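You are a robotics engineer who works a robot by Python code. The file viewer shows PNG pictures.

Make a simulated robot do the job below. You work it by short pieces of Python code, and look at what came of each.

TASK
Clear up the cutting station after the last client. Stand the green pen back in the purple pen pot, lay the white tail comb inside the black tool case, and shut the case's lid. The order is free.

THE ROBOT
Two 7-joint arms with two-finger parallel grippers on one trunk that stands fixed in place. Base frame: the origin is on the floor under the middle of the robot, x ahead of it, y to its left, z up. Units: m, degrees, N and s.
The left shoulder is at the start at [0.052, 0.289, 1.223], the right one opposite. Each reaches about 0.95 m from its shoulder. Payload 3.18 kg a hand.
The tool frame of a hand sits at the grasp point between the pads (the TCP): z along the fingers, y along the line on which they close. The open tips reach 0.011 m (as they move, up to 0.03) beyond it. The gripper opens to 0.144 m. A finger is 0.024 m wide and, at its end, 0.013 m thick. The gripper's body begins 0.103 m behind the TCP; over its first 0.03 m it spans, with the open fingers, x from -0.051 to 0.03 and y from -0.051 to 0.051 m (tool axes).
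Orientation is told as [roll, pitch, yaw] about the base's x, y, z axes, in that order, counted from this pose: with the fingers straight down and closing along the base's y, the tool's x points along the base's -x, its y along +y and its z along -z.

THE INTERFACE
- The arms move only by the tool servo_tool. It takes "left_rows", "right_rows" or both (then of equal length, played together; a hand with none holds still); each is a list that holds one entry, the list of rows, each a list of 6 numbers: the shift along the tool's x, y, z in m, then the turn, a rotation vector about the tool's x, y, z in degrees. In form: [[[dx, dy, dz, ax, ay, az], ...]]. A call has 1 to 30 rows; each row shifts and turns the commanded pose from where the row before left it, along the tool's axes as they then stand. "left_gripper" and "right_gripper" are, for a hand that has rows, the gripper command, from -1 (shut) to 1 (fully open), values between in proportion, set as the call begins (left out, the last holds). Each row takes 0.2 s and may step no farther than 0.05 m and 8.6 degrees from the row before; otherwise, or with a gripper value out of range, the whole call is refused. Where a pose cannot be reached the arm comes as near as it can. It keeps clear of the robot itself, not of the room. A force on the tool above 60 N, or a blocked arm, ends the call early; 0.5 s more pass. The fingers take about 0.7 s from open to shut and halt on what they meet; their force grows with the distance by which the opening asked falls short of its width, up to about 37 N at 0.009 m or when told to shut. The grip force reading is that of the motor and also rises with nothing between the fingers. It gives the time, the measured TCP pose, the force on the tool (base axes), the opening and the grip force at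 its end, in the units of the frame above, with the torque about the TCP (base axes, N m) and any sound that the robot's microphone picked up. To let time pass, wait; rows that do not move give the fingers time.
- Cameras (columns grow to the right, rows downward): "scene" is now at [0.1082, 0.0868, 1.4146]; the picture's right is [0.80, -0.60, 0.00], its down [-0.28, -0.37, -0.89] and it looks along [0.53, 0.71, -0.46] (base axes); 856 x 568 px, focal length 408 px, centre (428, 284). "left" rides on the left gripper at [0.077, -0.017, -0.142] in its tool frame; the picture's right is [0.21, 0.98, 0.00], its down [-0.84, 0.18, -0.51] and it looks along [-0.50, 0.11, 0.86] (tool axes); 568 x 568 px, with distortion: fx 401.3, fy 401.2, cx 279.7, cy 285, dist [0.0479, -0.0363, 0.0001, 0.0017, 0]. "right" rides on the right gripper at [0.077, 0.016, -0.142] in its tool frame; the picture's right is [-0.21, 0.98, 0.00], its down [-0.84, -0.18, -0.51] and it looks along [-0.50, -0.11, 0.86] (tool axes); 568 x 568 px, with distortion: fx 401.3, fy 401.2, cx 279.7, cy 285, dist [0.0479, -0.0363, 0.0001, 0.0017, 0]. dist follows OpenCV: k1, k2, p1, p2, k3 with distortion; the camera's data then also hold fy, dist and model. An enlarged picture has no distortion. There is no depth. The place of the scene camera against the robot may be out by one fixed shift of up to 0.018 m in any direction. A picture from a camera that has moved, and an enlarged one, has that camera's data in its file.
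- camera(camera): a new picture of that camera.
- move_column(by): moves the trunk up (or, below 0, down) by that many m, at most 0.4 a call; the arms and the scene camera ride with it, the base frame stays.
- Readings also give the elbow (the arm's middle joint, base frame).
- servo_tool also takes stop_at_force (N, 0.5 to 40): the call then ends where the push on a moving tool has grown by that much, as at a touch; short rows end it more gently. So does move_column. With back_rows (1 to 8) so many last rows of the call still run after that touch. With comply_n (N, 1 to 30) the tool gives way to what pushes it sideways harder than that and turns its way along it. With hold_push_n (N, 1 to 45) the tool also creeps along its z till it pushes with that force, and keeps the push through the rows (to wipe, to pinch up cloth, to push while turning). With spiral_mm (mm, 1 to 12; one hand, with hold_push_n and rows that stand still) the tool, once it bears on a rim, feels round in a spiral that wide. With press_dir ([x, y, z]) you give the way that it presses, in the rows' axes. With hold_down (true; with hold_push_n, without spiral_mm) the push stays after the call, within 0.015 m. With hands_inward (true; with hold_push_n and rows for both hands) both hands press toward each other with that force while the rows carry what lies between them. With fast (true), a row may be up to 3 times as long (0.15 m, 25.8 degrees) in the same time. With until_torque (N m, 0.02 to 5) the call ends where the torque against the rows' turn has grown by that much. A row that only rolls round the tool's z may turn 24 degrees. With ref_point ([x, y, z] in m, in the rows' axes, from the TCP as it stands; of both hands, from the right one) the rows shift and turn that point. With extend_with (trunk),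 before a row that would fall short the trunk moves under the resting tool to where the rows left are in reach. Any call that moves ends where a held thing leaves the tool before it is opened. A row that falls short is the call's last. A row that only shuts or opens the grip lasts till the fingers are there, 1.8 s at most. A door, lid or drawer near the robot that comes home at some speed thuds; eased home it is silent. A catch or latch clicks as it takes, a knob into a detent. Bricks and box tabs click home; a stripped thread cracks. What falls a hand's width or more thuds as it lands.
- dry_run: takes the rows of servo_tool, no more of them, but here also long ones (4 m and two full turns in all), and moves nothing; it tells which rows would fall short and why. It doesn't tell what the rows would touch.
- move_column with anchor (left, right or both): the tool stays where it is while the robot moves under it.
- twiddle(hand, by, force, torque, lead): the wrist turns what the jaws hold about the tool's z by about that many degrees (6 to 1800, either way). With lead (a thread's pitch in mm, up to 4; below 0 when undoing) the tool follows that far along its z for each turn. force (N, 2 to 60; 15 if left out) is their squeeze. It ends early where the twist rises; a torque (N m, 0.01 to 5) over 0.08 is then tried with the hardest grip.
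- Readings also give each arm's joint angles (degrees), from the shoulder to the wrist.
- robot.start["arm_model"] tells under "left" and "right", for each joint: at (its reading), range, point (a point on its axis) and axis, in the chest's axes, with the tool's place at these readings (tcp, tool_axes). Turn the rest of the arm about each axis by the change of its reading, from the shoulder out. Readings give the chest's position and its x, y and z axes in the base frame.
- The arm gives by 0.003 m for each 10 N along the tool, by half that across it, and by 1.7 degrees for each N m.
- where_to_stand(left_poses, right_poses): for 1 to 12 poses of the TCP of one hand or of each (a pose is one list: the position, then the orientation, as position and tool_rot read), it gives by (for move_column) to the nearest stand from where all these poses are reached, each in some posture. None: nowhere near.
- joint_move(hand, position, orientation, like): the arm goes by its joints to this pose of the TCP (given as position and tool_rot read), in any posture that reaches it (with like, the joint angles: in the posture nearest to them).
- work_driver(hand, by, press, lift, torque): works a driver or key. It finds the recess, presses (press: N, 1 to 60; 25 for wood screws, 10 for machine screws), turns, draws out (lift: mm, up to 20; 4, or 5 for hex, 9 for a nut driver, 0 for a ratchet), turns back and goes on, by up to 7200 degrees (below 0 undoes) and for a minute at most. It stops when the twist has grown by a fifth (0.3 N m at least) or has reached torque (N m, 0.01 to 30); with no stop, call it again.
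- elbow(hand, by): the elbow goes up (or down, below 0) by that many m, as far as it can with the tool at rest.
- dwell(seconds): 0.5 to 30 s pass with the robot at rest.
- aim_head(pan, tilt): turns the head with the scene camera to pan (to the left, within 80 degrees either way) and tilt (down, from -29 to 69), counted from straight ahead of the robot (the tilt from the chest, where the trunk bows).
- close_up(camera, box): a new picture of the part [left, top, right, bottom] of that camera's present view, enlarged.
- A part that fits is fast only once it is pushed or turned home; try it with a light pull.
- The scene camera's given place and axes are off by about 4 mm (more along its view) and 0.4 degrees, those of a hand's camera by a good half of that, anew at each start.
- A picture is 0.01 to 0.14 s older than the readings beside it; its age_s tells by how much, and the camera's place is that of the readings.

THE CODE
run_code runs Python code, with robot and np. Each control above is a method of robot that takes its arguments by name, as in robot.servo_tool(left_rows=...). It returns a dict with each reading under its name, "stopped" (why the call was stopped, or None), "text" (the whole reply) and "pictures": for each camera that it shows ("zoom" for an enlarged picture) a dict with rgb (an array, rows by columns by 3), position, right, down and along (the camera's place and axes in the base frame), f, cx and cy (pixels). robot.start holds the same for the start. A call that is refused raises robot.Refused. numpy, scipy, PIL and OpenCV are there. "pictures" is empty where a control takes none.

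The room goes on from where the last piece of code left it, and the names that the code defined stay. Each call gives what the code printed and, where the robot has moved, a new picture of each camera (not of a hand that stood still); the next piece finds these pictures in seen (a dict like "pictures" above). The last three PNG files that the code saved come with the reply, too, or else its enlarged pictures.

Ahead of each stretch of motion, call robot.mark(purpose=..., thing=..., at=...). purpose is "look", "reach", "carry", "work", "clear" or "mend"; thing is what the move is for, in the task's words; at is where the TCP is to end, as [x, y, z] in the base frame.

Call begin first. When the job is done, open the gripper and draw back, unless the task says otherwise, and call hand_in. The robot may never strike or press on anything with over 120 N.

Request:
begin()

```text
The code runs in /workdir/runs/start0.
clock: 0.0
left_position: [0.3255, 0.4882, 1.4163]
left_tool_rot: [-0.1, -0.1, 0.0]
left_ft_force: [0.1, -0.3, -0.5]
left_torque: [-0.02, -0.01, 0.0]
left_opening: 0.144
left_grip_force: 0.0
left_joint angles: [11.9, 141.0, 13.4, 85.3, -98.2, 149.2, 127.0]
left_elbow: [0.0277, 0.5119, 1.511]
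right_position: [0.3392, 0.0445, 1.4165]
right_tool_rot: [0.1, 0.0, -0.1]
right_ft_force: [0.1, -0.2, 0.5]
right_torque: [-0.01, 0.01, 0.01]
right_opening: 0.1437
right_grip_force: 0.1
right_joint angles: [148.8, -1.2, -91.9, 64.8, -88.2, 140.5, -159.0]
right_elbow: [0.2446, -0.2514, 1.5315]
trunk travel left (down, up): [-0.303, 0.067]
chest position: [0.0327, -0.0006, 1.2233]
chest axes: [[0.9999, 0.0, -0.0102], [0.0, 1.0, 0.0], [0.0102, 0.0, 0.9999]]
head pan, tilt: [53.2, 27.6]
at 0 s; pictures: scene, right, left
```

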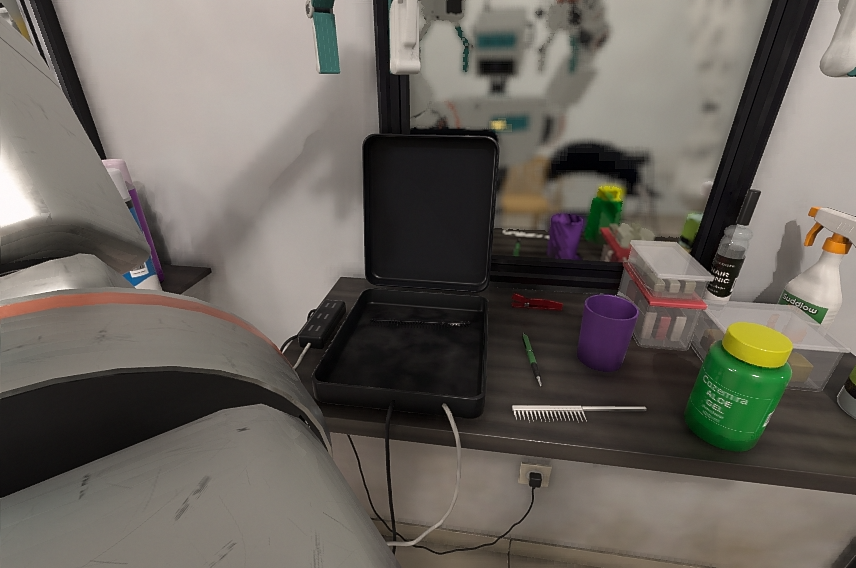

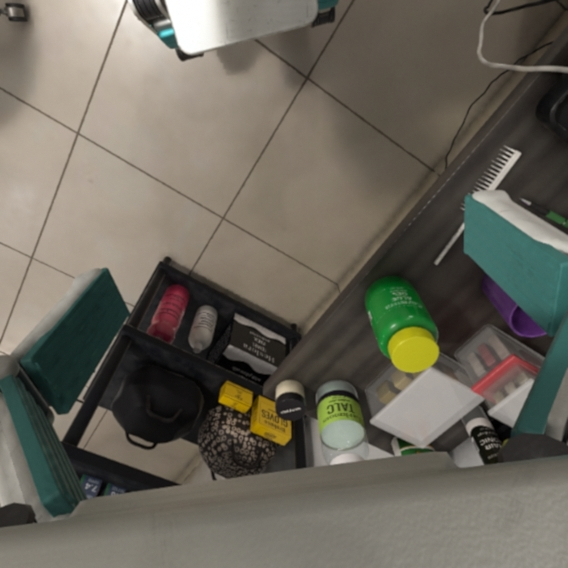

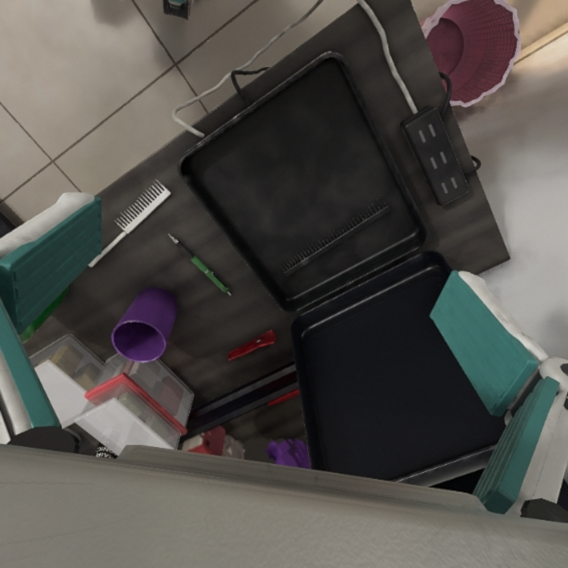

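```python
import json
from PIL import Image
S=robot.start
print(S.keys())
for k,p in S['pictures'].items():
    print(k,{a:(b if a!='rgb' else b.shape) for a,b in p.items()})
print(S['arm_model'])
print(S['text'])
z=robot.close_up(camera='scene',box=[480,270,700,440])
print({a:(b if a!='rgb' else b.shape) for a,b in z['pictures']['zoom'].items()})
z2=robot.close_up(camera='left',box=[70,160,290,380])
z3=robot.close_up(camera='scene',box=[280,110,540,440])
```

```text
dict_keys(['stopped', 'text', 'clock', 'left_position', 'left_tool_rot', 'left_ft_force', 'left_torque', 'left_opening', 'left_grip_force', 'left_joint angles', 'left_elbow', 'right_position', 'right_tool_rot', 'right_ft_force', 'right_torque', 'right_opening', 'right_grip_force', 'right_joint angles', 'right_elbow', 'trunk travel left (down, up)', 'chest position', 'chest axes', 'head pan, tilt', 'pictures', 'arm_model'])
scene {'position': array([0.1082, 0.0868, 1.4146]), 'right': array([ 0.8011, -0.5986,  0.    ]), 'down': array([-0.2774, -0.3713, -0.8861]), 'along': array([ 0.5304,  0.7098, -0.4635]), 'f': 408.4, 'cx': 428.0, 'cy': 284.0, 'age_s': 0.053, 'rgb': (568, 856, 3)}
right {'position': array([0.2638, 0.0619, 1.5592]), 'right': array([0.2094, 0.9778, 0.0023]), 'down': array([ 0.8426, -0.1816,  0.507 ]), 'along': array([ 0.4962, -0.1042, -0.8619]), 'f': 401.3, 'cx': 279.7, 'cy': 285.0, 'fy': 401.2, 'dist': array([ 0.0479, -0.0363,  0.0001,  0.0017,  0.    ]), 'model': 'radial', 'age_s': 0.045, 'rgb': (568, 568, 3)}
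left {'position': array([0.2464, 0.4728, 1.5579]), 'right': array([-2.095e-01,  9.778e-01, -9.000e-04]), 'down': array([0.8415, 0.1808, 0.5092]), 'along': array([ 0.498 ,  0.1059, -0.8607]), 'f': 401.3, 'cx': 279.7, 'cy': 285.0, 'fy': 401.2, 'dist': array([ 0.0479, -0.0363,  0.0001,  0.0017,  0.    ]), 'model': 'radial', 'age_s': 0.046, 'rgb': (568, 568, 3)}
{'left': {'at': [11.94, 141.01, 13.39, 85.34, -98.18, 149.17, 127.01], 'range': [[-66.0, 170.0], [-23.0, 147.0], [-147.0, 147.0], [2.0, 144.0], [-164.0, 164.0], [-164.0, 164.0], [-172.0, 172.0]], 'point': [[0.02, 0.2156, 0.0], [0.02, 0.2886, 0.0], [0.0025, 0.3573, 0.083], [-0.0097, 0.512, 0.2875], [0.0803, 0.5183, 0.3539], [0.2872, 0.489, 0.4463], [0.2879, 0.4889, 0.3913]], 'axis': [[0.0, -1.0, 0.0], [0.9784, 0.0, 0.2068], [0.1608, -0.6292, -0.7604], [0.3532, 0.7561, -0.551], [-0.9055, 0.1283, -0.4044], [-0.698, 0.521, 0.4913], [-0.0116, 0.0015, 0.9999]], 'slides': [False, False, False, False, False, False, False], 'tcp': [0.2901, 0.4886, 0.1953], 'tool_axes': [[-0.9999, -0.0014, -0.0116], [-0.0014, 1.0, -0.0015], [0.0116, -0.0015, -0.9999]]}, 'right': {'at': [148.78, -1.18, -91.94, 64.75, -88.17, 140.52, -159.02], 'range': [[-66.0, 170.0], [-23.0, 147.0], [-147.0, 147.0], [2.0, 144.0], [-164.0, 164.0], [-164.0, 164.0], [-172.0, 172.0]], 'point': [[0.02, -0.2156, 0.0], [0.02, -0.2886, 0.0], [0.0766, -0.2863, 0.0934], [0.2092, -0.2498, 0.3101], [0.2492, -0.1644, 0.3706], [0.3034, 0.0441, 0.4466], [0.304, 0.0442, 0.3916]], 'axis': [[0.0, -1.0, 0.0], [0.8552, 0.0, -0.5183], [0.5182, 0.0206, 0.855], [-0.8551, 0.0338, 0.5174], [0.2375, 0.9126, 0.3329], [-0.3037, 0.8101, -0.5015], [0.0099, 0.0021, -1.0]], 'slides': [False, False, False, False, False, False, False], 'tcp': [0.3059, 0.0446, 0.1957], 'tool_axes': [[-1.0, 0.0017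, -0.0099], [0.0017, 1.0, 0.0021], [0.0099, 0.0021, -1.0]]}}
clock: 0.0
left_position: [0.3255, 0.4882, 1.4163]
left_tool_rot: [-0.1, -0.1, 0.0]
left_ft_force: [0.1, -0.3, -0.5]
left_torque: [-0.02, -0.01, 0.0]
left_opening: 0.144
left_grip_force: 0.0
left_joint angles: [11.9, 141.0, 13.4, 85.3, -98.2, 149.2, 127.0]
left_elbow: [0.0277, 0.5119, 1.511]
right_position: [0.3392, 0.0445, 1.4165]
right_tool_rot: [0.1, 0.0, -0.1]
right_ft_force: [0.1, -0.2, 0.5]
right_torque: [-0.01, 0.01, 0.01]
right_opening: 0.1437
right_grip_force: 0.1
right_joint angles: [148.8, -1.2, -91.9, 64.8, -88.2, 140.5, -159.0]
right_elbow: [0.2446, -0.2514, 1.5315]
trunk travel left (down, up): [-0.303, 0.067]
chest position: [0.0327, -0.0006, 1.2233]
chest axes: [[0.9999, 0.0, -0.0102], [0.0, 1.0, 0.0], [0.0102, 0.0, 0.9999]]
head pan, tilt: [53.2, 27.6]
{'position': array([0.1082, 0.0868, 1.4146]), 'right': array([ 0.8011, -0.5986,  0.    ]), 'down': array([-0.2774, -0.3713, -0.8861]), 'along': array([ 0.5304,  0.7098, -0.4635]), 'f': 1364.4, 'cx': -113.3, 'cy': 46.8, 'age_s': 0.053, 'rgb': (568, 856, 3)}
at 0 s; pictures: 002_zoom.png, 003_zoom.png, 004_zoom.png
```

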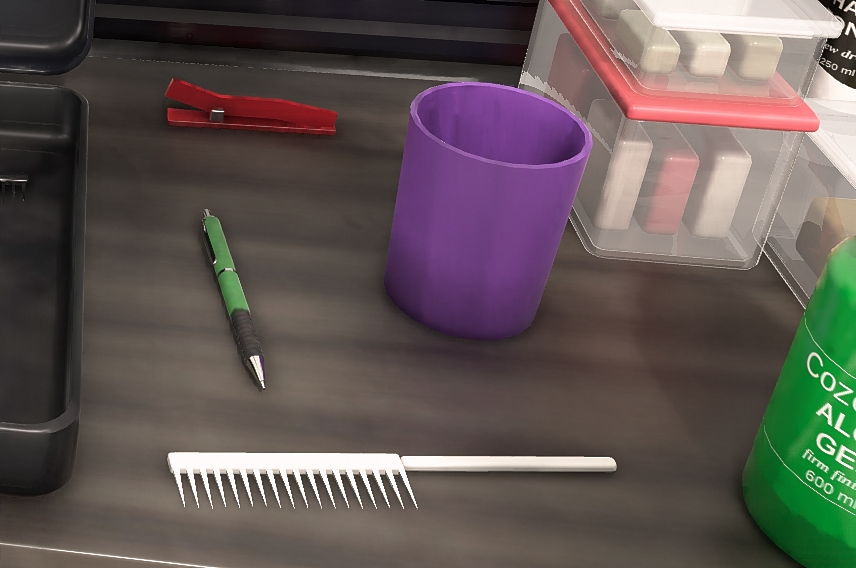

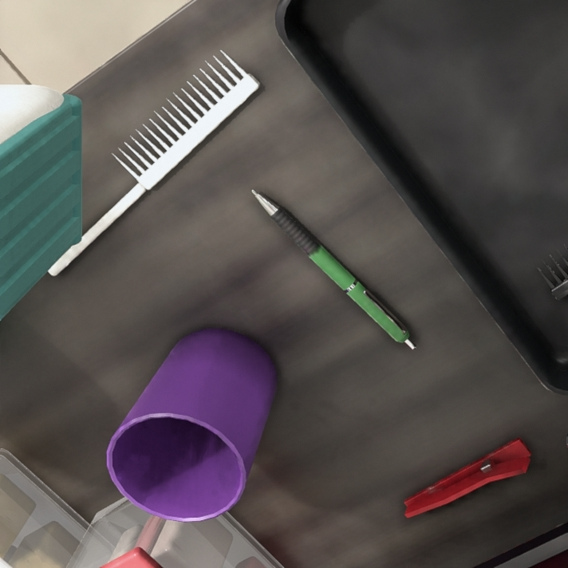

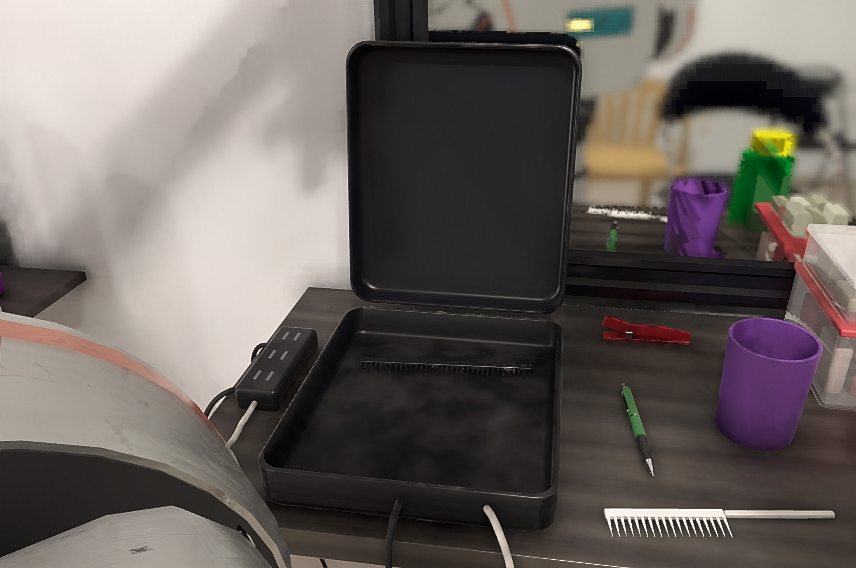

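```python
import cv2
from scipy.spatial.transform import Rotation as Rot
def ray(p,u,v):
    if 'dist' in p and p['dist'] is not None and np.any(p['dist']):
        K=np.array([[p['f'],0,p['cx']],[0,p.get('fy',p['f']),p['cy']],[0,0,1.]])
        x,y=cv2.undistortPoints(np.array([[[u,v]]],float),K,np.array(p['dist'],float))[0,0]
    else:
        x=(u-p['cx'])/p['f'];y=(v-p['cy'])/p.get('fy',p['f'])
    d=x*p['right']+y*p['down']+p['along']
    return np.array(p['position'],float),d/np.linalg.norm(d)
def proj(p,X):
    d=np.array(X)-p['position']
    z=d@p['along'];x=d@p['right']/z;y=d@p['down']/z
    if 'dist' in p and p['dist'] is not None:
        k1,k2,p1,p2,k3=p['dist'];r2=x*x+y*y
        s=1+k1*r2+k2*r2*r2
        x,y=x*s+2*p1*x*y+p2*(r2+2*x*x),y*s+p1*(r2+2*y*y)+2*p2*x*y
    return np.array([p['cx']+p['f']*x,p['cy']+p.get('fy',p['f'])*y])
def tri(*obs):
    A=np.zeros((3,3));b=np.zeros(3);R=[]
    for p,u,v in obs:
        o,d=ray(p,u,v);M=np.eye(3)-np.outer(d,d);A+=M;b+=M@o;R.append((o,M))
    X=np.linalg.solve(A,b)
    return X.round(4),[round(float(np.linalg.norm(M@(X-o))),4) for o,M in R]
def onz(p,u,v,z):
    o,d=ray(p,u,v);return o+d*(z-o[2])/d[2]
Zs=z['pictures']['zoom'];Zl=z2['pictures']['zoom'];Zc=z3['pictures']['zoom']
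Ps,Pl,Pr=[S['pictures'][k] for k in('scene','left','right')]
print('pen tip',tri((Zs,264,388),(Zl,253,191)))
print('pen button',tri((Zs,206,209),(Zl,414,348)))
print('comb tail end',tri((Zs,616,464),(Zl,51,273)))
print('comb head spine',tri((Zs,169,454),(Zl,259,85)))
print('comb tooth 1',tri((Zs,184,507),(Zl,222,51)))
print('comb tooth last',tri((Zs,417,509),(Zl,112,154)))
print('comb neck',tri((Zs,403,462),(Zl,143,185)))
print('clip',tri((Zs,336,133),(Zl,404,502)))
z4=robot.close_up(camera='right',box=[410,120,568,278]);Zr=z4['pictures']['zoom']
z5=robot.close_up(camera='left',box=[160,40,460,340]);Zl2=z5['pictures']['zoom']
z6=robot.close_up(camera='left',box=[260,230,540,510]);Zl3=z6['pictures']['zoom']
```

```text
pen tip (array([0.5184, 0.3595, 1.0011]), [0.0014, 0.0014])
pen button (array([0.6031, 0.4672, 1.0029]), [0.0006, 0.0006])
comb tail end (array([0.5989, 0.243 , 1.0003]), [0.0016, 0.0016])
comb head spine (array([0.4553, 0.3577, 1.0001]), [0.0019, 0.0019])
comb tooth 1 (array([0.4414, 0.3361, 0.9967]), [0.0017, 0.0017])
comb tooth last (array([0.5136, 0.2785, 0.9987]), [0.0015, 0.0015])
comb neck (array([0.5289, 0.2964, 1.0004]), [0.002, 0.002])
clip (array([0.7324, 0.4796, 0.9975]), [0.0004, 0.0004])
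at 0 s; pictures: 005_zoom.png, 006_zoom.png, 007_zoom.png
```

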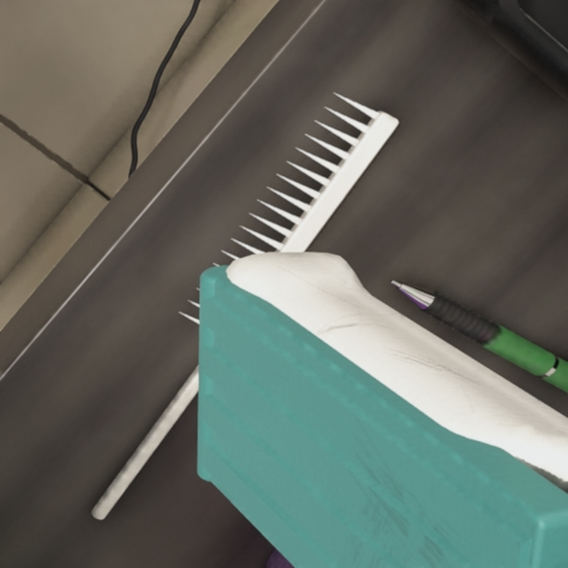

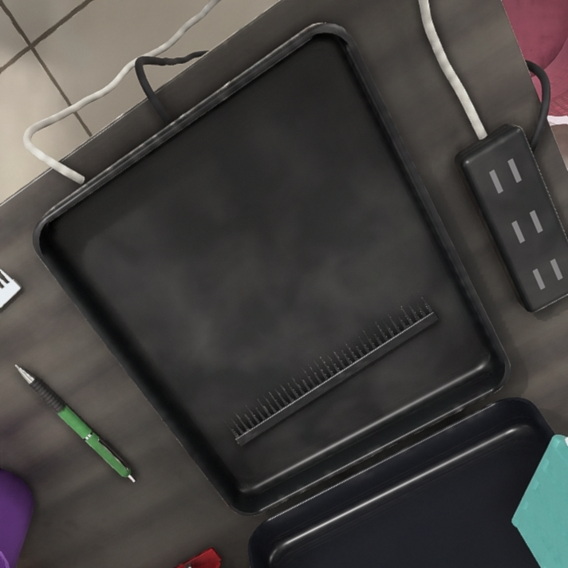

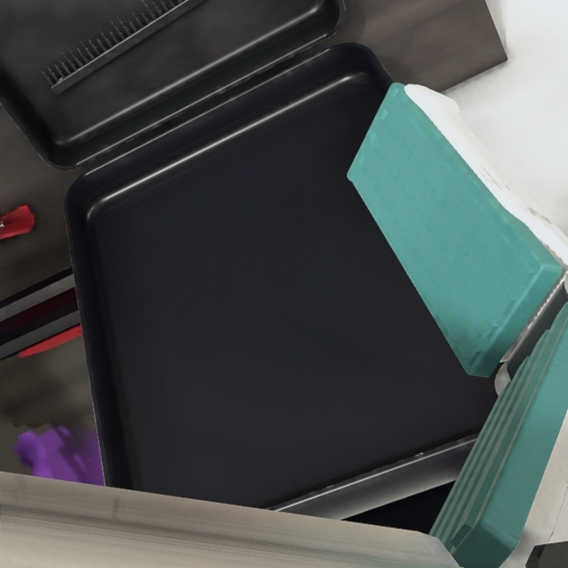

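```python
obs={'pen tip':((264,388),(253,191),(392,283)),
'tail':((616,464),(51,273),(97,516)),
'spine':((169,454),(259,85),(398,121)),
't1':((184,507),(222,51),(334,94)),
'tl':((417,509),(112,154),(179,312)),
'ring':((224,271),(352,286),(550,368))}
for k,(s,l,r) in obs.items():
    print(k,'LR',tri((Zl,*l),(Zr,*r)),'SR',tri((Zs,*s),(Zr,*r)),'SL',tri((Zs,*s),(Zl,*l)))
z7=robot.close_up(camera='scene',box=[340,115,520,235]);Zs2=z7['pictures']['zoom']
z8=robot.close_up(camera='scene',box=[340,245,520,365]);Zs3=z8['pictures']['zoom']
z9=robot.close_up(camera='scene',box=[300,320,510,460]);Zs4=z9['pictures']['zoom']
def bright(p,name,g=0.5):
    im=(255*(p['rgb']/255.)**g).astype(np.uint8);Image.fromarray(im).save(name)
bright(Zs2,'a.png');bright(Zs3,'b.png');bright(Zs4,'c.png')
```

```text
pen tip LR (array([0.5206, 0.3588, 0.9939]), [0.0001, 0.0001]) SR (array([0.5152, 0.3543, 1.0059]), [0.0016, 0.0016]) SL (array([0.5184, 0.3595, 1.0011]), [0.0014, 0.0014])
tail LR (array([0.6023, 0.2413, 0.9935]), [0.0006, 0.0006]) SR (array([0.5972, 0.2399, 1.0033]), [0.0015, 0.0015]) SL (array([0.5989, 0.243 , 1.0003]), [0.0016, 0.0016])
spine LR (array([0.4564, 0.357 , 0.9917]), [0.0002, 0.0002]) SR (array([0.4503, 0.3501, 1.0084]), [0.0016, 0.0016]) SL (array([0.4553, 0.3577, 1.0001]), [0.0019, 0.0019])
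t1 LR (array([0.4426, 0.3347, 0.9873]), [0.0005, 0.0005]) SR (array([0.4363, 0.3283, 1.0052]), [0.0021, 0.0021]) SL (array([0.4414, 0.3361, 0.9967]), [0.0017, 0.0017])
tl LR (array([0.5163, 0.2766, 0.9906]), [0.0003, 0.0003]) SR (array([0.5112, 0.2742, 1.0028]), [0.002, 0.002]) SL (array([0.5136, 0.2785, 0.9987]), [0.0015, 0.0015])
ring LR (array([0.57  , 0.4234, 0.9972]), [0.0003, 0.0003]) SR (array([0.565 , 0.4197, 1.0068]), [0.002, 0.002]) SL (array([0.5662, 0.4237, 1.005 ]), [0.001, 0.001])
at 0 s; pictures: a.png, b.png, c.png
```

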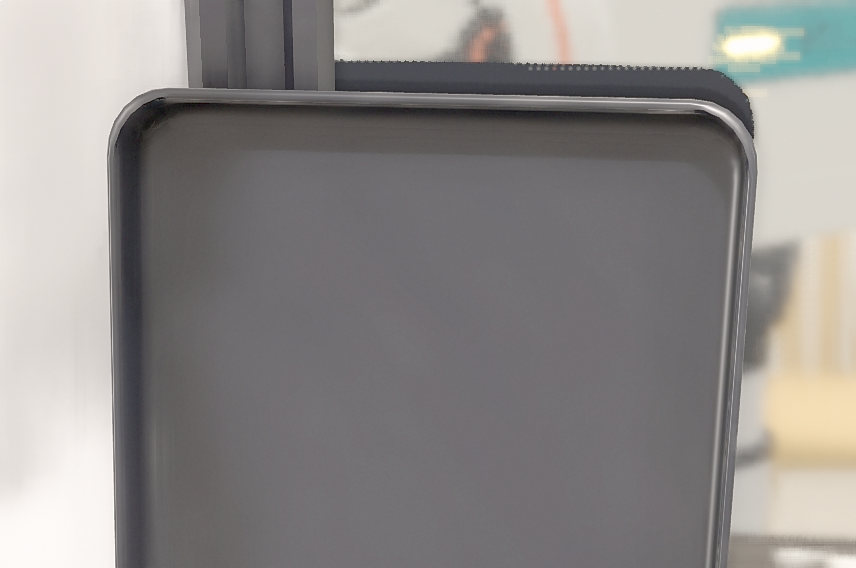

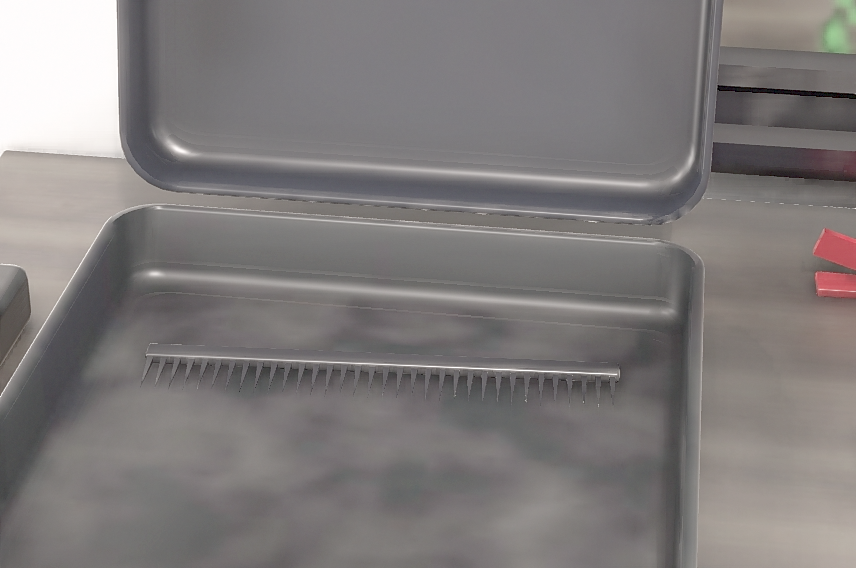

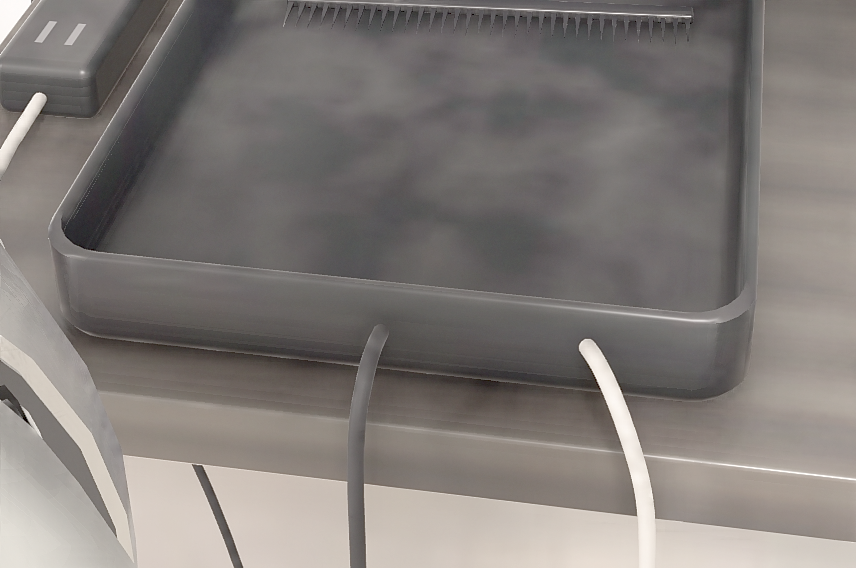

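```python
from scipy.optimize import least_squares
def sh(p,s):
    q=dict(p);q['position']=p['position']+s;return q
extra=[((Zs,206,209),(Zl,414,348)),((Zs3,146,351),(Zl2,436,316)),((Zs3,620,373),(Zl2,238,443)),((Zs4,586,346),(Zl2,84,180)),((Zs4,41,97),(Zl2,483,138)),((Zc,308,287),(Zl3,507,61))]
def res(s):
    r=[]
    for k,(a,l,rr) in obs.items():
        ob=[(sh(Zs,s),*a),(Zl,*l),(Zr,*rr)]
        r+=resid(ob)
    for a,b in extra:
        r+=resid([(sh(a[0],s),a[1],a[2]),b])
    return np.r_[r,s*0.03]
def resid(ob):
    A=np.zeros((3,3));b=np.zeros(3);R=[]
    for p,u,v in ob:
        o,d=ray(p,u,v);M=np.eye(3)-np.outer(d,d);A+=M;b+=M@o;R.append((o,M))
    X=np.linalg.solve(A,b)
    return list(np.concatenate([M@(X-o) for o,M in R]))
f=least_squares(res,np.zeros(3));SH=f.x;print(SH,np.abs(f.fun).max())
for k,(a,l,rr) in obs.items(): print(k,tri((sh(Zs,SH),*a),(Zl,*l),(Zr,*rr)))
for a,b in extra: print(tri((sh(a[0],SH),a[1],a[2]),b))
bright(Zl2,'a.png');bright(Zl3,'b.png')
```

```text
[-0.00107332 -0.00216017 -0.00575141] 0.001559756395392923
pen tip (array([0.5209, 0.3587, 0.9935]), [0.0003, 0.0001, 0.0003])
tail (array([0.6025, 0.2412, 0.9929]), [0.0003, 0.0005, 0.0008])
spine (array([0.4566, 0.3566, 0.9926]), [0.0012, 0.0006, 0.0007])
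t1 (array([0.4426, 0.3345, 0.9889]), [0.001, 0.0006, 0.001])
tl (array([0.5162, 0.2767, 0.991 ]), [0.0002, 0.0004, 0.0003])
ring (array([0.5701, 0.4237, 0.9966]), [0.0005, 0.0003, 0.0005])
(array([0.6072, 0.4677, 0.9943]), [0.0007, 0.0007])
(array([0.411 , 0.6719, 0.9929]), [0.0006, 0.0006])
(array([0.5522, 0.5471, 0.9928]), [0.0008, 0.0008])
(array([0.3654, 0.3974, 1.0148]), [0.0015, 0.0015])
(array([0.2842, 0.6569, 0.9992]), [0.0007, 0.0007])
(array([0.4559, 0.8918, 0.981 ]), [0.0017, 0.0017])
at 0 s; pictures: a.png, b.png
```

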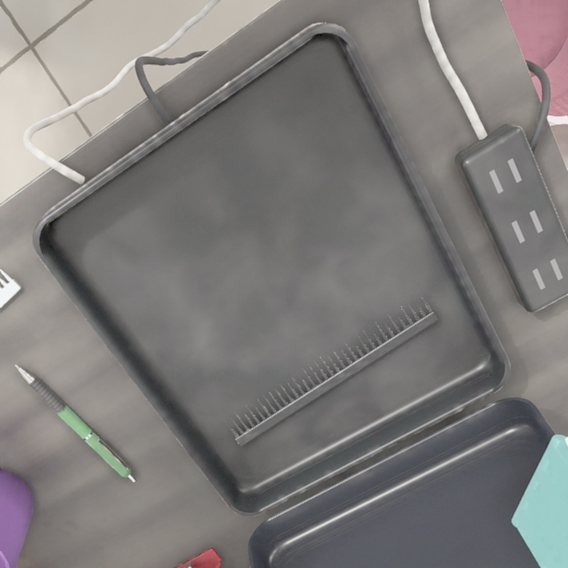

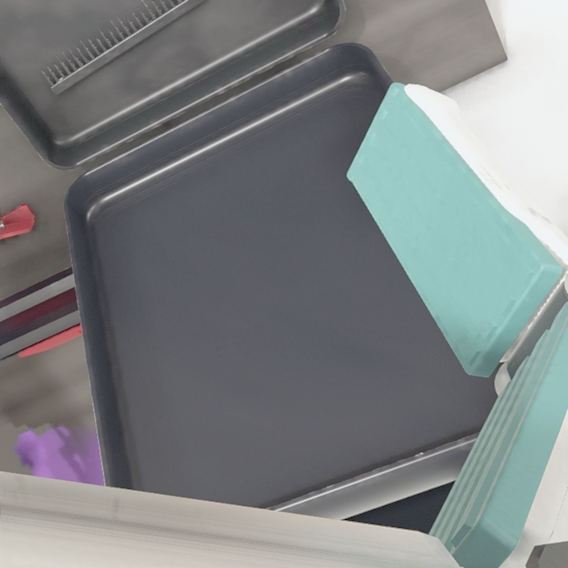

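```python
Ps_,Zs_,Zc_,Zs2_,Zs3_,Zs4_=[sh(p,SH) for p in(Ps,Zs,Zc,Zs2,Zs3,Zs4)]
np.set_printoptions(precision=4,suppress=True)
def line2(pa,a1,a2,pb,b1,b2):
    # points of view a's rays on the plane spanned by view b's line
    o,d1=ray(pb,*b1);_,d2=ray(pb,*b2);n=np.cross(d1,d2)
    out=[]
    for a in(a1,a2):
        oa,da=ray(pa,*a);out.append(oa+da*((o-oa)@n)/(da@n))
    return np.array(out)
print('front inner rim',line2(Zs4_,(100,252),(700,313),Zl2,(55,222),(312,35)))
print('back outer rim',line2(Zs3_,(160,205),(660,239),Zl2,(265,512),(495,392)))
print('right outer rim',line2(Zc_,(562,330),(557,485),Zl2,(36,250),(228,502)))
print('left outer rim',line2(Zc_,(345,315),(262,450),Zl2,(350,38),(508,360)))
print('lid top edge inner',line2(Zs2_,(170,100),(700,110),Zl3,(275,510),(475,435)))
print('lid right edge',line2(Zc_,(582,65),(564,295),Zl3,(65,205),(104,485)))
print('lid bottom edge',line2(Zs3_,(170,192),(660,224),Zl3,(82,175),(335,45)))
print('counter edge',onz(Zs4_,500,423,.988),onz(Zs4_,855,478,.988),onz(Zr,0,378,.988),onz(Zr,325,0,.988))
# pot rim
rimS=[(410,108),(430,88),(470,83),(520,89),(565,106),(592,136),(580,160),(535,170),(480,162),(430,138)]
rimL=[(107,458),(120,427),(160,413),(200,421),(235,448),(246,478),(232,508),(190,521),(150,512),(118,487)]
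def rr(x):
    r=[]
    for p,pts in((Zs_,rimS),(Zl,rimL)):
        for u,v in pts: r.append(np.linalg.norm(onz(p,u,v,x[2])[:2]-x[:2])-x[3])
    return r
f=least_squares(rr,[.65,.33,1.08,.04]);print('pot',f.x,np.abs(f.fun).max())
print('pot base',[onz(Zs_,u,v,.988) for u,v in[(385,285),(430,328),(490,338),(532,320)]])
```

```text
front inner rim [[0.2537 0.5202 1.0276]
 [0.3989 0.3777 1.0258]]
back outer rim [[0.4509 0.7275 1.0221]
 [0.5985 0.5775 1.0234]]
right outer rim [[0.5924 0.5472 1.0257]
 [0.4237 0.3786 1.0208]]
left outer rim [[0.4236 0.7255 1.0212]
 [0.2525 0.5554 1.0235]]
lid top edge inner [[0.4965 0.7641 1.3036]
 [0.6408 0.6248 1.3035]]
lid right edge [[0.6394 0.5931 1.2918]
 [0.6138 0.5687 1.053 ]]
lid bottom edge [[0.4576 0.7301 1.0251]
 [0.6018 0.5813 1.0276]]
counter edge [0.34  0.408 0.988] [0.4171 0.3218 0.988 ] [0.5315 0.2046 0.988 ] [0.4067 0.329  0.988 ]
pot [0.6581 0.3477 1.0862 0.0392] 0.0016085388545821477
pot base [array([0.6344, 0.3749, 0.988 ]), array([0.6231, 0.3419, 0.988 ]), array([0.6394, 0.3206, 0.988 ]), array([0.6677, 0.316 , 0.988 ])]
at 0 s; pictures: none, as the robot has not moved
```

```python
U=np.array([1,-1,0])/2**.5;V=np.array([1,1,0])/2**.5;Z=np.array([0,0,1.])
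def st(X): X=np.array(X);return np.array([X@U,X@V,X@Z])
def W(u,v,z): return u*U+v*V+z*Z
def onv(p,a,b,v):
    o,d=ray(p,a,b);return o+d*(v-o@V)/(d@V)
def onu(p,a,b,u):
    o,d=ray(p,a,b);return o+d*(u-o@U)/(d@U)
print('lid top sil',st(onv(Zs2_,335,91,.893)),st(onv(Zs2_,690,99,.893)))
print('refl',st(onz(Zs2_,335,61,1.308)),st(onz(Zs2_,705,69,1.308)))
print('pot refl rim',st(onz(Zc_,699,186,1.086)), 'real',st([.6581,.3477,1.086]))
print('comb refl',st(onz(Zc_,588,209,.992)),'real',st([.4566,.3566,.99]))
print('frame bottom front',st(onz(Zs3_,780,203,.988)),st(onz(Zs3_,780,176,.988)))
print('counter back',st(onz(Zs3_,60,154,.988)))
print('frame u',[st(onv(Zs2_,a,40,.93)) for a in(186,242,292,333)])
print('gel cap',st(tri((Ps_,760,337),(Pr,414,352))[0]))
print('box corner',st(tri((Zs_,632,112),(Zl,135,549))[0]))
a=robot.close_up(camera='left',box=[385,430,495,540]);Zl4=a['pictures']['zoom'];bright(Zl4,'a.png')
a=robot.close_up(camera='left',box=[220,280,360,420]);Zl5=a['pictures']['zoom'];bright(Zl5,'b.png')
a=robot.close_up(camera='scene',box=[280,0,440,100]);Zs5=a['pictures']['zoom'];bright(Zs5,'c.png',.8)
```

```text
lid top sil [-0.1255  0.893   1.3079] [0.0074 0.893  1.3076]
refl [-0.1417  0.9812  1.308 ] [0.0118 0.9771 1.308 ]
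pot refl rim [0.2178 1.1431 1.086 ] real [0.2195 0.7112 1.086 ]
comb refl [0.0711 1.2836 0.992 ] real [0.0707 0.575  0.99  ]
frame bottom front [0.0684 0.9376 0.988 ] [0.069  0.9651 0.988 ]
counter back [-0.2757  0.9386  0.988 ]
frame u [array([-0.1919,  0.93  ,  1.3209]), array([-0.1692,  0.93  ,  1.3213]), array([-0.1492,  0.93  ,  1.3216]), array([-0.1328,  0.93  ,  1.3218])]
gel cap [0.341  0.5766 1.1352]
box corner [0.2897 0.7465 1.0787]
at 0 s; pictures: a.png, b.png, c.png
```

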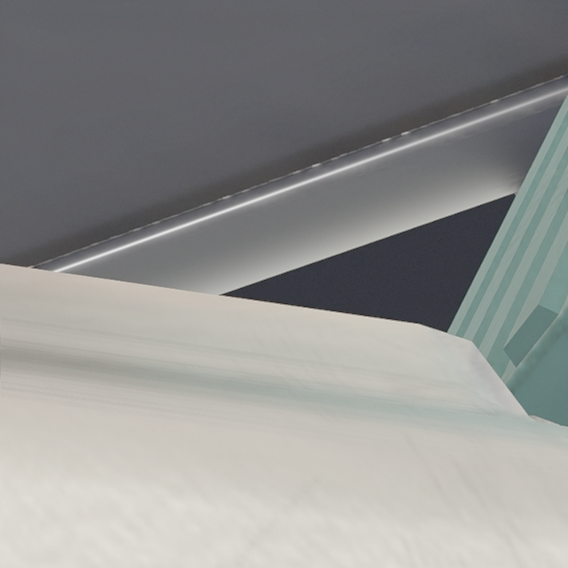

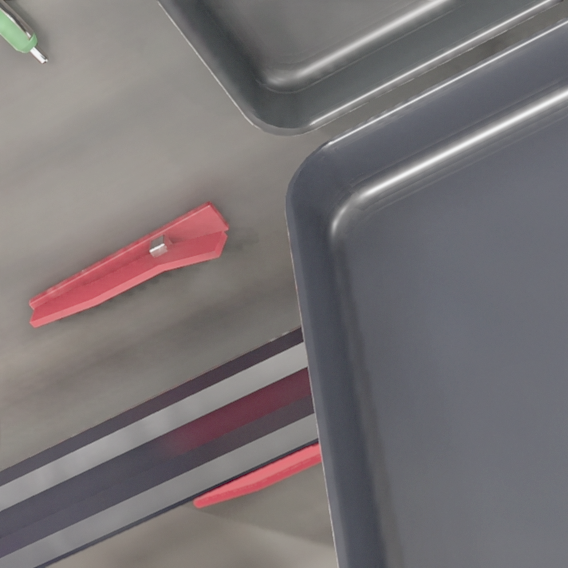

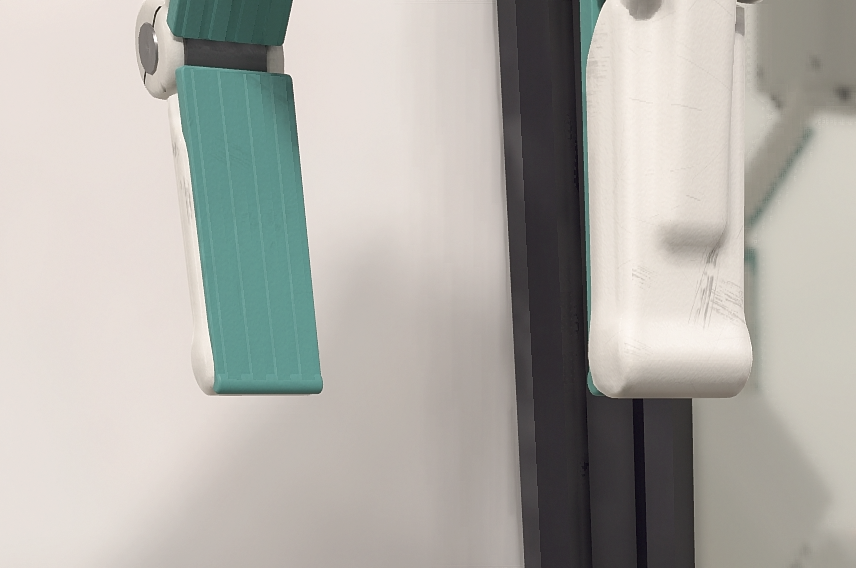

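```python
from scipy.spatial.transform import Slerp
R0=np.diag([-1.,1,-1])
def Rrpy(r): return Rot.from_euler('xyz',r,degrees=True).as_matrix()@R0
def rpy(R): return Rot.from_matrix(R@R0).as_euler('xyz',degrees=True)
last=S
def cur(): return np.array(last['left_position'],float),Rrpy(last['left_tool_rot'])
def torows(poses,start=None):
    p,R=start if start is not None else cur();rows=[]
    for q,Q in poses:
        rows.append([float(x) for x in np.r_[R.T@(q-p),Rot.from_matrix(R.T@Q).as_rotvec(degrees=True)]]);p,R=q,Q
    return rows
AM=S['arm_model']['left']
def fk(q,rd=None):
    rd=rd or last
    T=np.eye(4);pts=[]
    for i in range(7):
        P=np.array(AM['point'][i]);pts.append(T[:3,:3]@P+T[:3,3])
        a=np.array(AM['axis'][i]);Rm=Rot.from_rotvec(a/np.linalg.norm(a)*np.radians(q[i]-AM['at'][i])).as_matrix()
        M=np.eye(4);M[:3,:3]=Rm;M[:3,3]=P-Rm@P;T=T@M
    C=np.array(rd['chest axes']).T;c=np.array(rd['chest position'])
    return c+C@(T[:3,:3]@np.array(AM['tcp'])+T[:3,3]),C@T[:3,:3]@np.array(AM['tool_axes']).T,[c+C@p for p in pts]
print(fk(S['left_joint angles'])[:2])
tip=np.array([0.5209,0.3587,0.9937]);but=np.array([0.6072,0.4677,0.9943]);pd=(but-tip)/np.linalg.norm(but-tip)
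yaw=np.degrees(np.arctan2(pd[1],pd[0]));Rg=Rrpy([0,15,yaw]);print(yaw,Rg)
G=tip+pd*0.112-Rg[:,2]*0.027
pre=G+Z*0.07
Rp=Rrpy([0,-58,45]);print(Rp)
potc=np.array([.6581,.3477,1.086])
Pp=potc+V*0.012+Z*0.02-Rp[:,2]*0.027
d=robot.dry_run(left_rows=[torows([(pre,Rg),(G,Rg),(G+Z*.1,Rg),(Pp+Z*.12,Rp),(Pp,Rp)])]);print(d['text'])
```

```text
(array([0.3249, 0.4881, 1.4156]), array([[-0.9999, -0.0019,  0.0011],
       [-0.0018,  1.    , -0.0019],
       [-0.0011, -0.0019, -0.9999]]))
51.62982195449648 [[-0.5996 -0.784  -0.1607]
 [-0.7573  0.6207 -0.2029]
 [ 0.2588  0.     -0.9659]]
[[-0.3747 -0.7071  0.5997]
 [-0.3747  0.7071  0.5997]
 [-0.848   0.     -0.5299]]
left hand would fall short: row 1, 2, 3, 4, 5 (row 1: joint 1, 7 at its end (1 is at the shoulder); short by 0.137 m and 17.0 degrees; another posture of the arm reaches the last pose; with extend_with the robot looks for a place from which the rows are in reach)
at 0 s; pictures: scene
```

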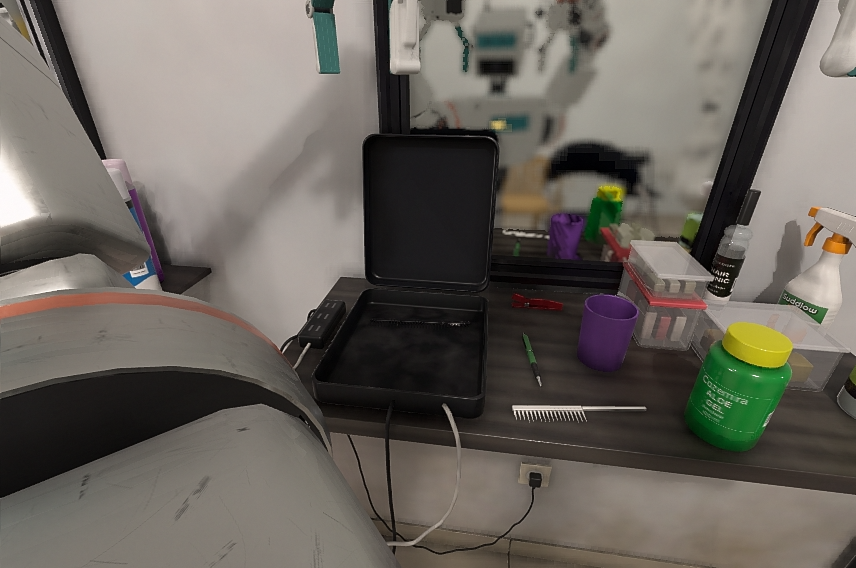

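```python
lo=np.array([r[0] for r in AM['range']]);hi=np.array([r[1] for r in AM['range']])
AX=[np.array(a)/np.linalg.norm(a) for a in AM['axis']];PT=[np.array(p) for p in AM['point']];AT=np.array(AM['at'])
KK=[np.array([[0,-a[2],a[1]],[a[2],0,-a[0]],[-a[1],a[0],0]]) for a in AX];K2=[k@k for k in KK];I3=np.eye(3)
def fkj(q,rd=None):
    rd=rd or last
    R=np.array(rd['chest axes']).T;t=np.array(rd['chest position'],float);pts=[];axs=[]
    for i in range(7):
        pts.append(R@PT[i]+t);axs.append(R@AX[i]);th=np.radians(q[i]-AT[i])
        Rm=I3+np.sin(th)*KK[i]+(1-np.cos(th))*K2[i];t=t+R@(PT[i]-Rm@PT[i]);R=R@Rm
    p=R@np.array(AM['tcp'])+t;pts=np.array(pts);axs=np.array(axs)
    J=np.r_[np.cross(axs,p-pts).T,axs.T]
    return p,R@np.array(AM['tool_axes']).T,pts,J
def ik(p,R,q0,n=60,center=0.0):
    q=np.array(q0,float)
    for it in range(n):
        a,A,pts,J=fkj(q);e=np.r_[p-a,0.3*Rot.from_matrix(R@A.T).as_rotvec()];J=J.copy();J[3:]*=.3
        if np.linalg.norm(e)<2e-4 and (center==0 or it>n-15):break
        Jp=J.T@np.linalg.inv(J@J.T+1e-4*np.eye(6));dq=np.degrees(Jp@e)
        if center and it<=n-15:
            x=(q-(lo+hi)/2)/((hi-lo)/2);dq+=(np.eye(7)-Jp@J)@(-center*x**5)
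        m=np.abs(dq).max()
        if m>20:dq*=20/m
        q=np.clip(q+dq,lo,hi)
    return q,np.linalg.norm(e),pts
rng=np.random.default_rng(0)
def sols(p,R,N=40):
    out=[]
    for i in range(N):
        q,e,pts=ik(p,R,rng.uniform(lo,hi),n=80,center=15)
        if e<1e-3 and not any(np.abs(q-o[0]).max()<15 for o in out): out.append((q,pts[3]))
    for q,el in sorted(out,key=lambda o:o[0][2]): print('  ',q.round(0),'elbow',el.round(2))
    return out
print('pen');a=sols(G,Rg)
print('pen vertical');Rv=Rrpy([0,0,yaw]);a=sols(tip+pd*.112+Z*.027,Rv)
print('pot');a=sols(Pp,Rp)
print('comb');a=sols(W(.15,.58,1.02),Rrpy([0,0,-38]))
print('case');a=sols(W(-.1,.66,1.02),Rrpy([0,0,-45]))
```

```text
pen
   [ 104.   51. -108.   66. -103.  114. -153.] elbow [0.3  0.55 1.27]
   [  94.   52.  -89.   66.  148. -124.  111.] elbow [0.3  0.55 1.24]
   [ -65.  133.   50.   66.  160. -103.   93.] elbow [0.3  0.54 1.32]
   [ 105.  -10.  109.   66.  -70. -119.   40.] elbow [0.41 0.26 1.3 ]
pen vertical
   [ 108.   55. -108.   84. -113.  106. -135.] elbow [0.28 0.57 1.28]
   [  98.   56.  -93.   84.  132. -114.  117.] elbow [0.28 0.57 1.25]
   [ -50.  136.   33.   84.  -82.   82. -132.] elbow [0.28 0.53 1.38]
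   [-54. 132.  41.  84. 142. -87.  99.] elbow [0.28 0.54 1.36]
   [ 86. -22.  75.  84.  50. 128. 125.] elbow [0.4  0.18 1.2 ]
   [107. -22. 106.  84. -76. -98.  23.] elbow [0.39 0.18 1.31]
pot
   [ 130.   26. -136.  109. -147.  101.  -87.] elbow [0.33 0.43 1.42]
   [ 113.   36. -113.  109.   95. -125.  158.] elbow [0.35 0.48 1.33]
   [  91.   39.  -85.  109.  153.  149. -142.] elbow [0.35 0.49 1.23]
   [ 42.  -8. -10. 109.  85. 132. 157.] elbow [0.32 0.23 0.97]
   [  42.  -10.   -8.  109.   -2. -129.   70.] elbow [0.31 0.22 0.97]
comb
   [ 100.   53.  -94.  107.  132. -111.   53.] elbow [0.3  0.56 1.26]
   [  95.   53.  -87.  107. -125.  116.  158.] elbow [0.3  0.56 1.24]
   [-46. 140.  38. 107. -83.  75. 167.] elbow [0.28 0.51 1.41]
   [-51. 136.  45. 107. 136. -81.  34.] elbow [0.28 0.52 1.38]
case
   [  84.   90.  -75.  116. -127.  120.  120.] elbow [0.08 0.65 1.23]
   [  83.   90.  -75.  116.  134. -120.   21.] elbow [0.08 0.65 1.23]
   [  54.   90.  -45.  116. -127.  119.  120.] elbow [0.08 0.65 1.23]
   [ -1. 118. -11. 116. -92.  81. 131.] elbow [0.09 0.61 1.39]
   [  3. 108.  -8. 116. 132. -93.   5.] elbow [0.08 0.63 1.33]
   [  -7.   89.   16.  116.  135. -122.   22.] elbow [0.08 0.65 1.22]
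   [ -10.   89.   19.  115. -129.  121.  119.] elbow [0.08 0.65 1.22]
   [  94.  -19.   86.  115.  -58. -114. -104.] elbow [0.41 0.2  1.25]
   [106. -18.  98. 116.  48.  97.  10.] elbow [0.4  0.2  1.32]
   [ 114.  -17.  105.  115.  -82.  -88. -112.] elbow [0.38 0.21 1.36]
   [123. -14. 115. 116.  44.  76.  25.] elbow [0.36 0.23 1.41]
at 0 s; pictures: none, as the robot has not moved
```

```python
def frame(zd,yd):
    zd=np.array(zd,float);zd/=np.linalg.norm(zd);y=np.array(yd,float);y-=zd*(y@zd);y/=np.linalg.norm(y);return np.c_[np.cross(y,zd),y,zd]
def rr_(t): t=np.radians(t);return -np.cos(t)*V+np.sin(t)*Z
def nn_(t): t=np.radians(t);return np.sin(t)*V+np.cos(t)*Z
H=W(-.214,.836,1.025)
def lidpose(t,beta,gam,rho=.22):
    b,g=np.radians([beta,gam])
    d=np.cos(g)*(np.cos(b)*U+np.sin(b)*nn_(t))-np.sin(g)*rr_(t)
    R=frame(d,-np.sin(b)*U+np.cos(b)*nn_(t))
    return H+rho*rr_(t)+.012*nn_(t)-d*.015,R
print('other counter',st(onz(Ps_,211,268,.988)),'bottle top',st(onv(Ps_,124,160,.88)),st(onv(Ps_,124,160,.80)), st(onv(Ps_,163,280,.88)))
for a,az in((15,45),(15,0),(10,0),(5,0)):
    Rg=Rrpy([0,-a,yaw-180]);G=tip+pd*0.112-Rg[:,2]*0.027
    Rp=Rrpy([0,75-a,az-180]);Pp=potc+Z*0.02-Rp[:,2]*0.02
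    poses=[(G+Z*.07,Rg),(G,Rg),(G+Z*.1,Rg),(Pp+Z*.12,Rp),(Pp,Rp),(Pp+Z*.08,Rp),(W(.15,.58,1.1),Rrpy([0,0,-38])),(W(.15,.58,1.02),Rrpy([0,0,-38])),(W(.15,.58,1.1),Rrpy([0,0,-38])),(W(-.1,.66,1.1),Rrpy([0,0,-45])),(W(-.1,.66,1.02),Rrpy([0,0,-45])),(W(-.1,.66,1.12),Rrpy([0,0,-45])),lidpose(101,25,35),lidpose(70,5,25),lidpose(35,-20,10),lidpose(0,-40,0)]
    d=robot.dry_run(left_rows=[torows(poses)]);print(a,az,d['text'])
    q=np.array(S['left_joint angles'])
    for p,R in poses:
        q,e,pts=ik(p,R,q,center=5);print('   ',q.round(0),round(e,4),pts[3].round(2))
```

```text
other counter [-0.6273  0.9393  0.988 ] bottle top [-0.7073  0.88    1.2497] [-0.6296  0.8     1.2668] [-0.7107  0.88    0.9795]
15 45 left hand would fall short: row 5 (row 5: joint 2, 5 at its end (1 is at the shoulder); short by 0.03 m and 0.0 degrees; another posture of the arm reaches the last pose; with extend_with the robot looks for a place from which the rows are in reach)
    [-53. 140.  35.  63. -73. 106.  22.] 0.0 [0.3  0.51 1.38]
    [-57. 139.  32.  66. -67.  95.  26.] 0.0 [0.31 0.51 1.35]
    [-51. 141.  34.  61. -74. 111.  19.] 0.0 [0.3  0.5  1.39]
    [ -45.  147.   56.  106. -151.  115.   73.] 0.0264 [0.29 0.46 1.43]
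    [ -57.  147.   53.  110. -161.  114.   85.] 0.028 [0.33 0.47 1.38]
    [ -49.  147.   54.  108. -153.  114.   78.] 0.0254 [0.31 0.47 1.42]
    [-46. 135.  52. 104. -91.  95. 160.] 0.0 [0.27 0.53 1.4 ]
    [-48. 139.  41. 107. -86.  78. 167.] 0.0001 [0.28 0.51 1.4 ]
    [-40. 140.  42. 104. -82.  88. 159.] 0.0 [0.26 0.51 1.43]
    [   6.  113.   -1.  112. -100.  103.  123.] 0.0 [0.07 0.62 1.36]
    [   2.  110.   -8.  116. -101.   91.  130.] 0.0 [0.08 0.63 1.34]
    [  6. 120.  -4. 111. -91.  98. 121.] 0.0 [0.07 0.61 1.4 ]
    [  8. 102.   4.  49. -74. 103.  98.] 0.0 [0.07 0.64 1.31]
    [ 76. 117. -67.  83. -46.  83.  65.] 0.0 [-0.08  0.62  1.27]
    [ 85. 124. -83.  93. -49.  96.  12.] 0.0 [-0.12  0.61  1.24]
    [ 83. 131. -90. 110. -60.  79. -12.] 0.0 [-0.16  0.58  1.25]
15 0 every row is in reach
    [-53. 140.  35.  63. -73. 106.  22.] 0.0 [0.3  0.51 1.38]
    [-57. 139.  32.  66. -67.  95.  26.] 0.0 [0.31 0.51 1.35]
    [-51. 141.  34.  61. -74. 111.  19.] 0.0 [0.3  0.5  1.39]
    [ -24.  127.   34.  121. -134.   53.   65.] 0.0 [0.17 0.57 1.43]
    [ -41.  124.   34.  126. -161.   56.   81.] 0.0001 [0.22 0.58 1.37]
    [ -29.  126.   34.  123. -143.   54.   71.] 0.0 [0.19 0.57 1.41]
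    [-44. 137.  48. 104. -88.  92. 160.] 0.0 [0.26 0.52 1.41]
    [-47. 139.  40. 107. -85.  77. 167.] 0.0001 [0.28 0.51 1.4 ]
    [-40. 140.  42. 104. -82.  87. 159.] 0.0 [0.26 0.51 1.43]
    [   6.  113.   -2.  112. -100.  103.  123.] 0.0 [0.07 0.62 1.37]
    [   2.  110.   -8.  116. -101.   91.  130.] 0.0 [0.08 0.63 1.34]
    [  6. 120.  -4. 111. -91.  98. 121.] 0.0 [0.07 0.61 1.4 ]
    [  8. 102.   4.  49. -74. 103.  98.] 0.0 [0.07 0.64 1.31]
    [ 76. 117. -67.  83. -46.  83.  65.] 0.0 [-0.08  0.62  1.27]
    [ 85. 124. -83.  93. -49.  96.  12.] 0.0 [-0.12  0.61  1.24]
    [ 83. 131. -90. 110. -60.  79. -12.] 0.0 [-0.16  0.58  1.25]
10 0 left hand would fall short: row 5 (row 5: joint 5 at its end (1 is at the shoulder); short by 0.031 m and 1.0 degrees; another posture of the arm reaches the last pose; with extend_with the robot looks for a place from which the rows are in reach)
    [-50. 138.  35.  69. -76. 101.  29.] 0.0 [0.29 0.52 1.38]
    [-54. 138.  32.  72. -71.  90.  33.] 0.0 [0.3  0.52 1.36]
    [-48. 140.  35.  67. -77. 105.  26.] 0.0 [0.28 0.51 1.4 ]
    [ -26.  125.   34.  124. -146.   55.   72.] 0.0001 [0.17 0.58 1.41]
    [ -46.  121.   37.  128. -164.   61.   83.] 0.0512 [0.22 0.59 1.35]
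    [ -32.  123.   35.  126. -155.   57.   76.] 0.0001 [0.19 0.58 1.39]
    [-45. 136.  50. 104. -89.  93. 160.] 0.0 [0.26 0.52 1.41]
    [-47. 139.  40. 107. -86.  77. 167.] 0.0001 [0.28 0.51 1.4 ]
    [-40. 140.  42. 104. -82.  87. 159.] 0.0 [0.26 0.51 1.43]
    [   6.  113.   -2.  112. -100.  103.  123.] 0.0 [0.07 0.62 1.36]
    [   2.  110.   -8.  116. -101.   91.  130.] 0.0 [0.08 0.63 1.34]
    [  6. 120.  -4. 111. -91.  98. 121.] 0.0 [0.07 0.61 1.4 ]
    [  8. 102.   4.  49. -74. 103.  98.] 0.0 [0.07 0.64 1.31]
    [ 76. 117. -67.  83. -46.  83.  65.] 0.0 [-0.08  0.62  1.27]
    [ 85. 124. -83.  93. -49.  96.  12.] 0.0 [-0.12  0.61  1.24]
    [ 83. 131. -90. 110. -60.  79. -12.] 0.0 [-0.16  0.58  1.25]
5 0 left hand would fall short: row 5, 6, 7 (row 5: joint 5 at its end (1 is at the shoulder); short by 0.089 m and 0.0 degrees; another posture of the arm reaches the last pose; with extend_with the robot looks for a place from which the rows are in reach)
    [-47. 137.  36.  75. -80.  96.  36.] 0.0 [0.28 0.52 1.39]
    [-52. 137.  33.  78. -76.  85.  41.] 0.0 [0.29 0.52 1.37]
    [-45. 138.  35.  73. -80. 101.  33.] 0.0 [0.27 0.52 1.4 ]
    [ -29.  122.   36.  127. -158.   58.   77.] 0.0001 [0.18 0.59 1.39]
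    [ -43.  124.   30.  132. -164.   65.   94.] 0.132 [0.22 0.58 1.36]
    [ -36.  120.   37.  129. -164.   60.   80.] 0.0165 [0.19 0.59 1.37]
    [-45. 136.  51. 104. -90.  94. 160.] 0.0 [0.27 0.52 1.4 ]
    [-47. 139.  41. 107. -86.  77. 167.] 0.0001 [0.28 0.51 1.4 ]
    [-40. 140.  42. 104. -82.  88. 159.] 0.0 [0.26 0.51 1.43]
    [   6.  113.   -2.  112. -100.  103.  123.] 0.0 [0.07 0.62 1.36]
    [   2.  110.   -8.  116. -101.   91.  130.] 0.0 [0.08 0.63 1.34]
    [  6. 120.  -4. 111. -91.  98. 121.] 0.0 [0.07 0.61 1.4 ]
    [  8. 102.   4.  49. -74. 103.  98.] 0.0 [0.07 0.64 1.31]
    [ 76. 117. -67.  83. -46.  83.  65.] 0.0 [-0.08  0.62  1.27]
    [ 85. 124. -83.  93. -49.  96.  12.] 0.0 [-0.12  0.61  1.24]
    [ 83. 131. -90. 110. -60.  79. -12.] 0.0 [-0.16  0.58  1.25]
at 0 s; pictures: scene
```

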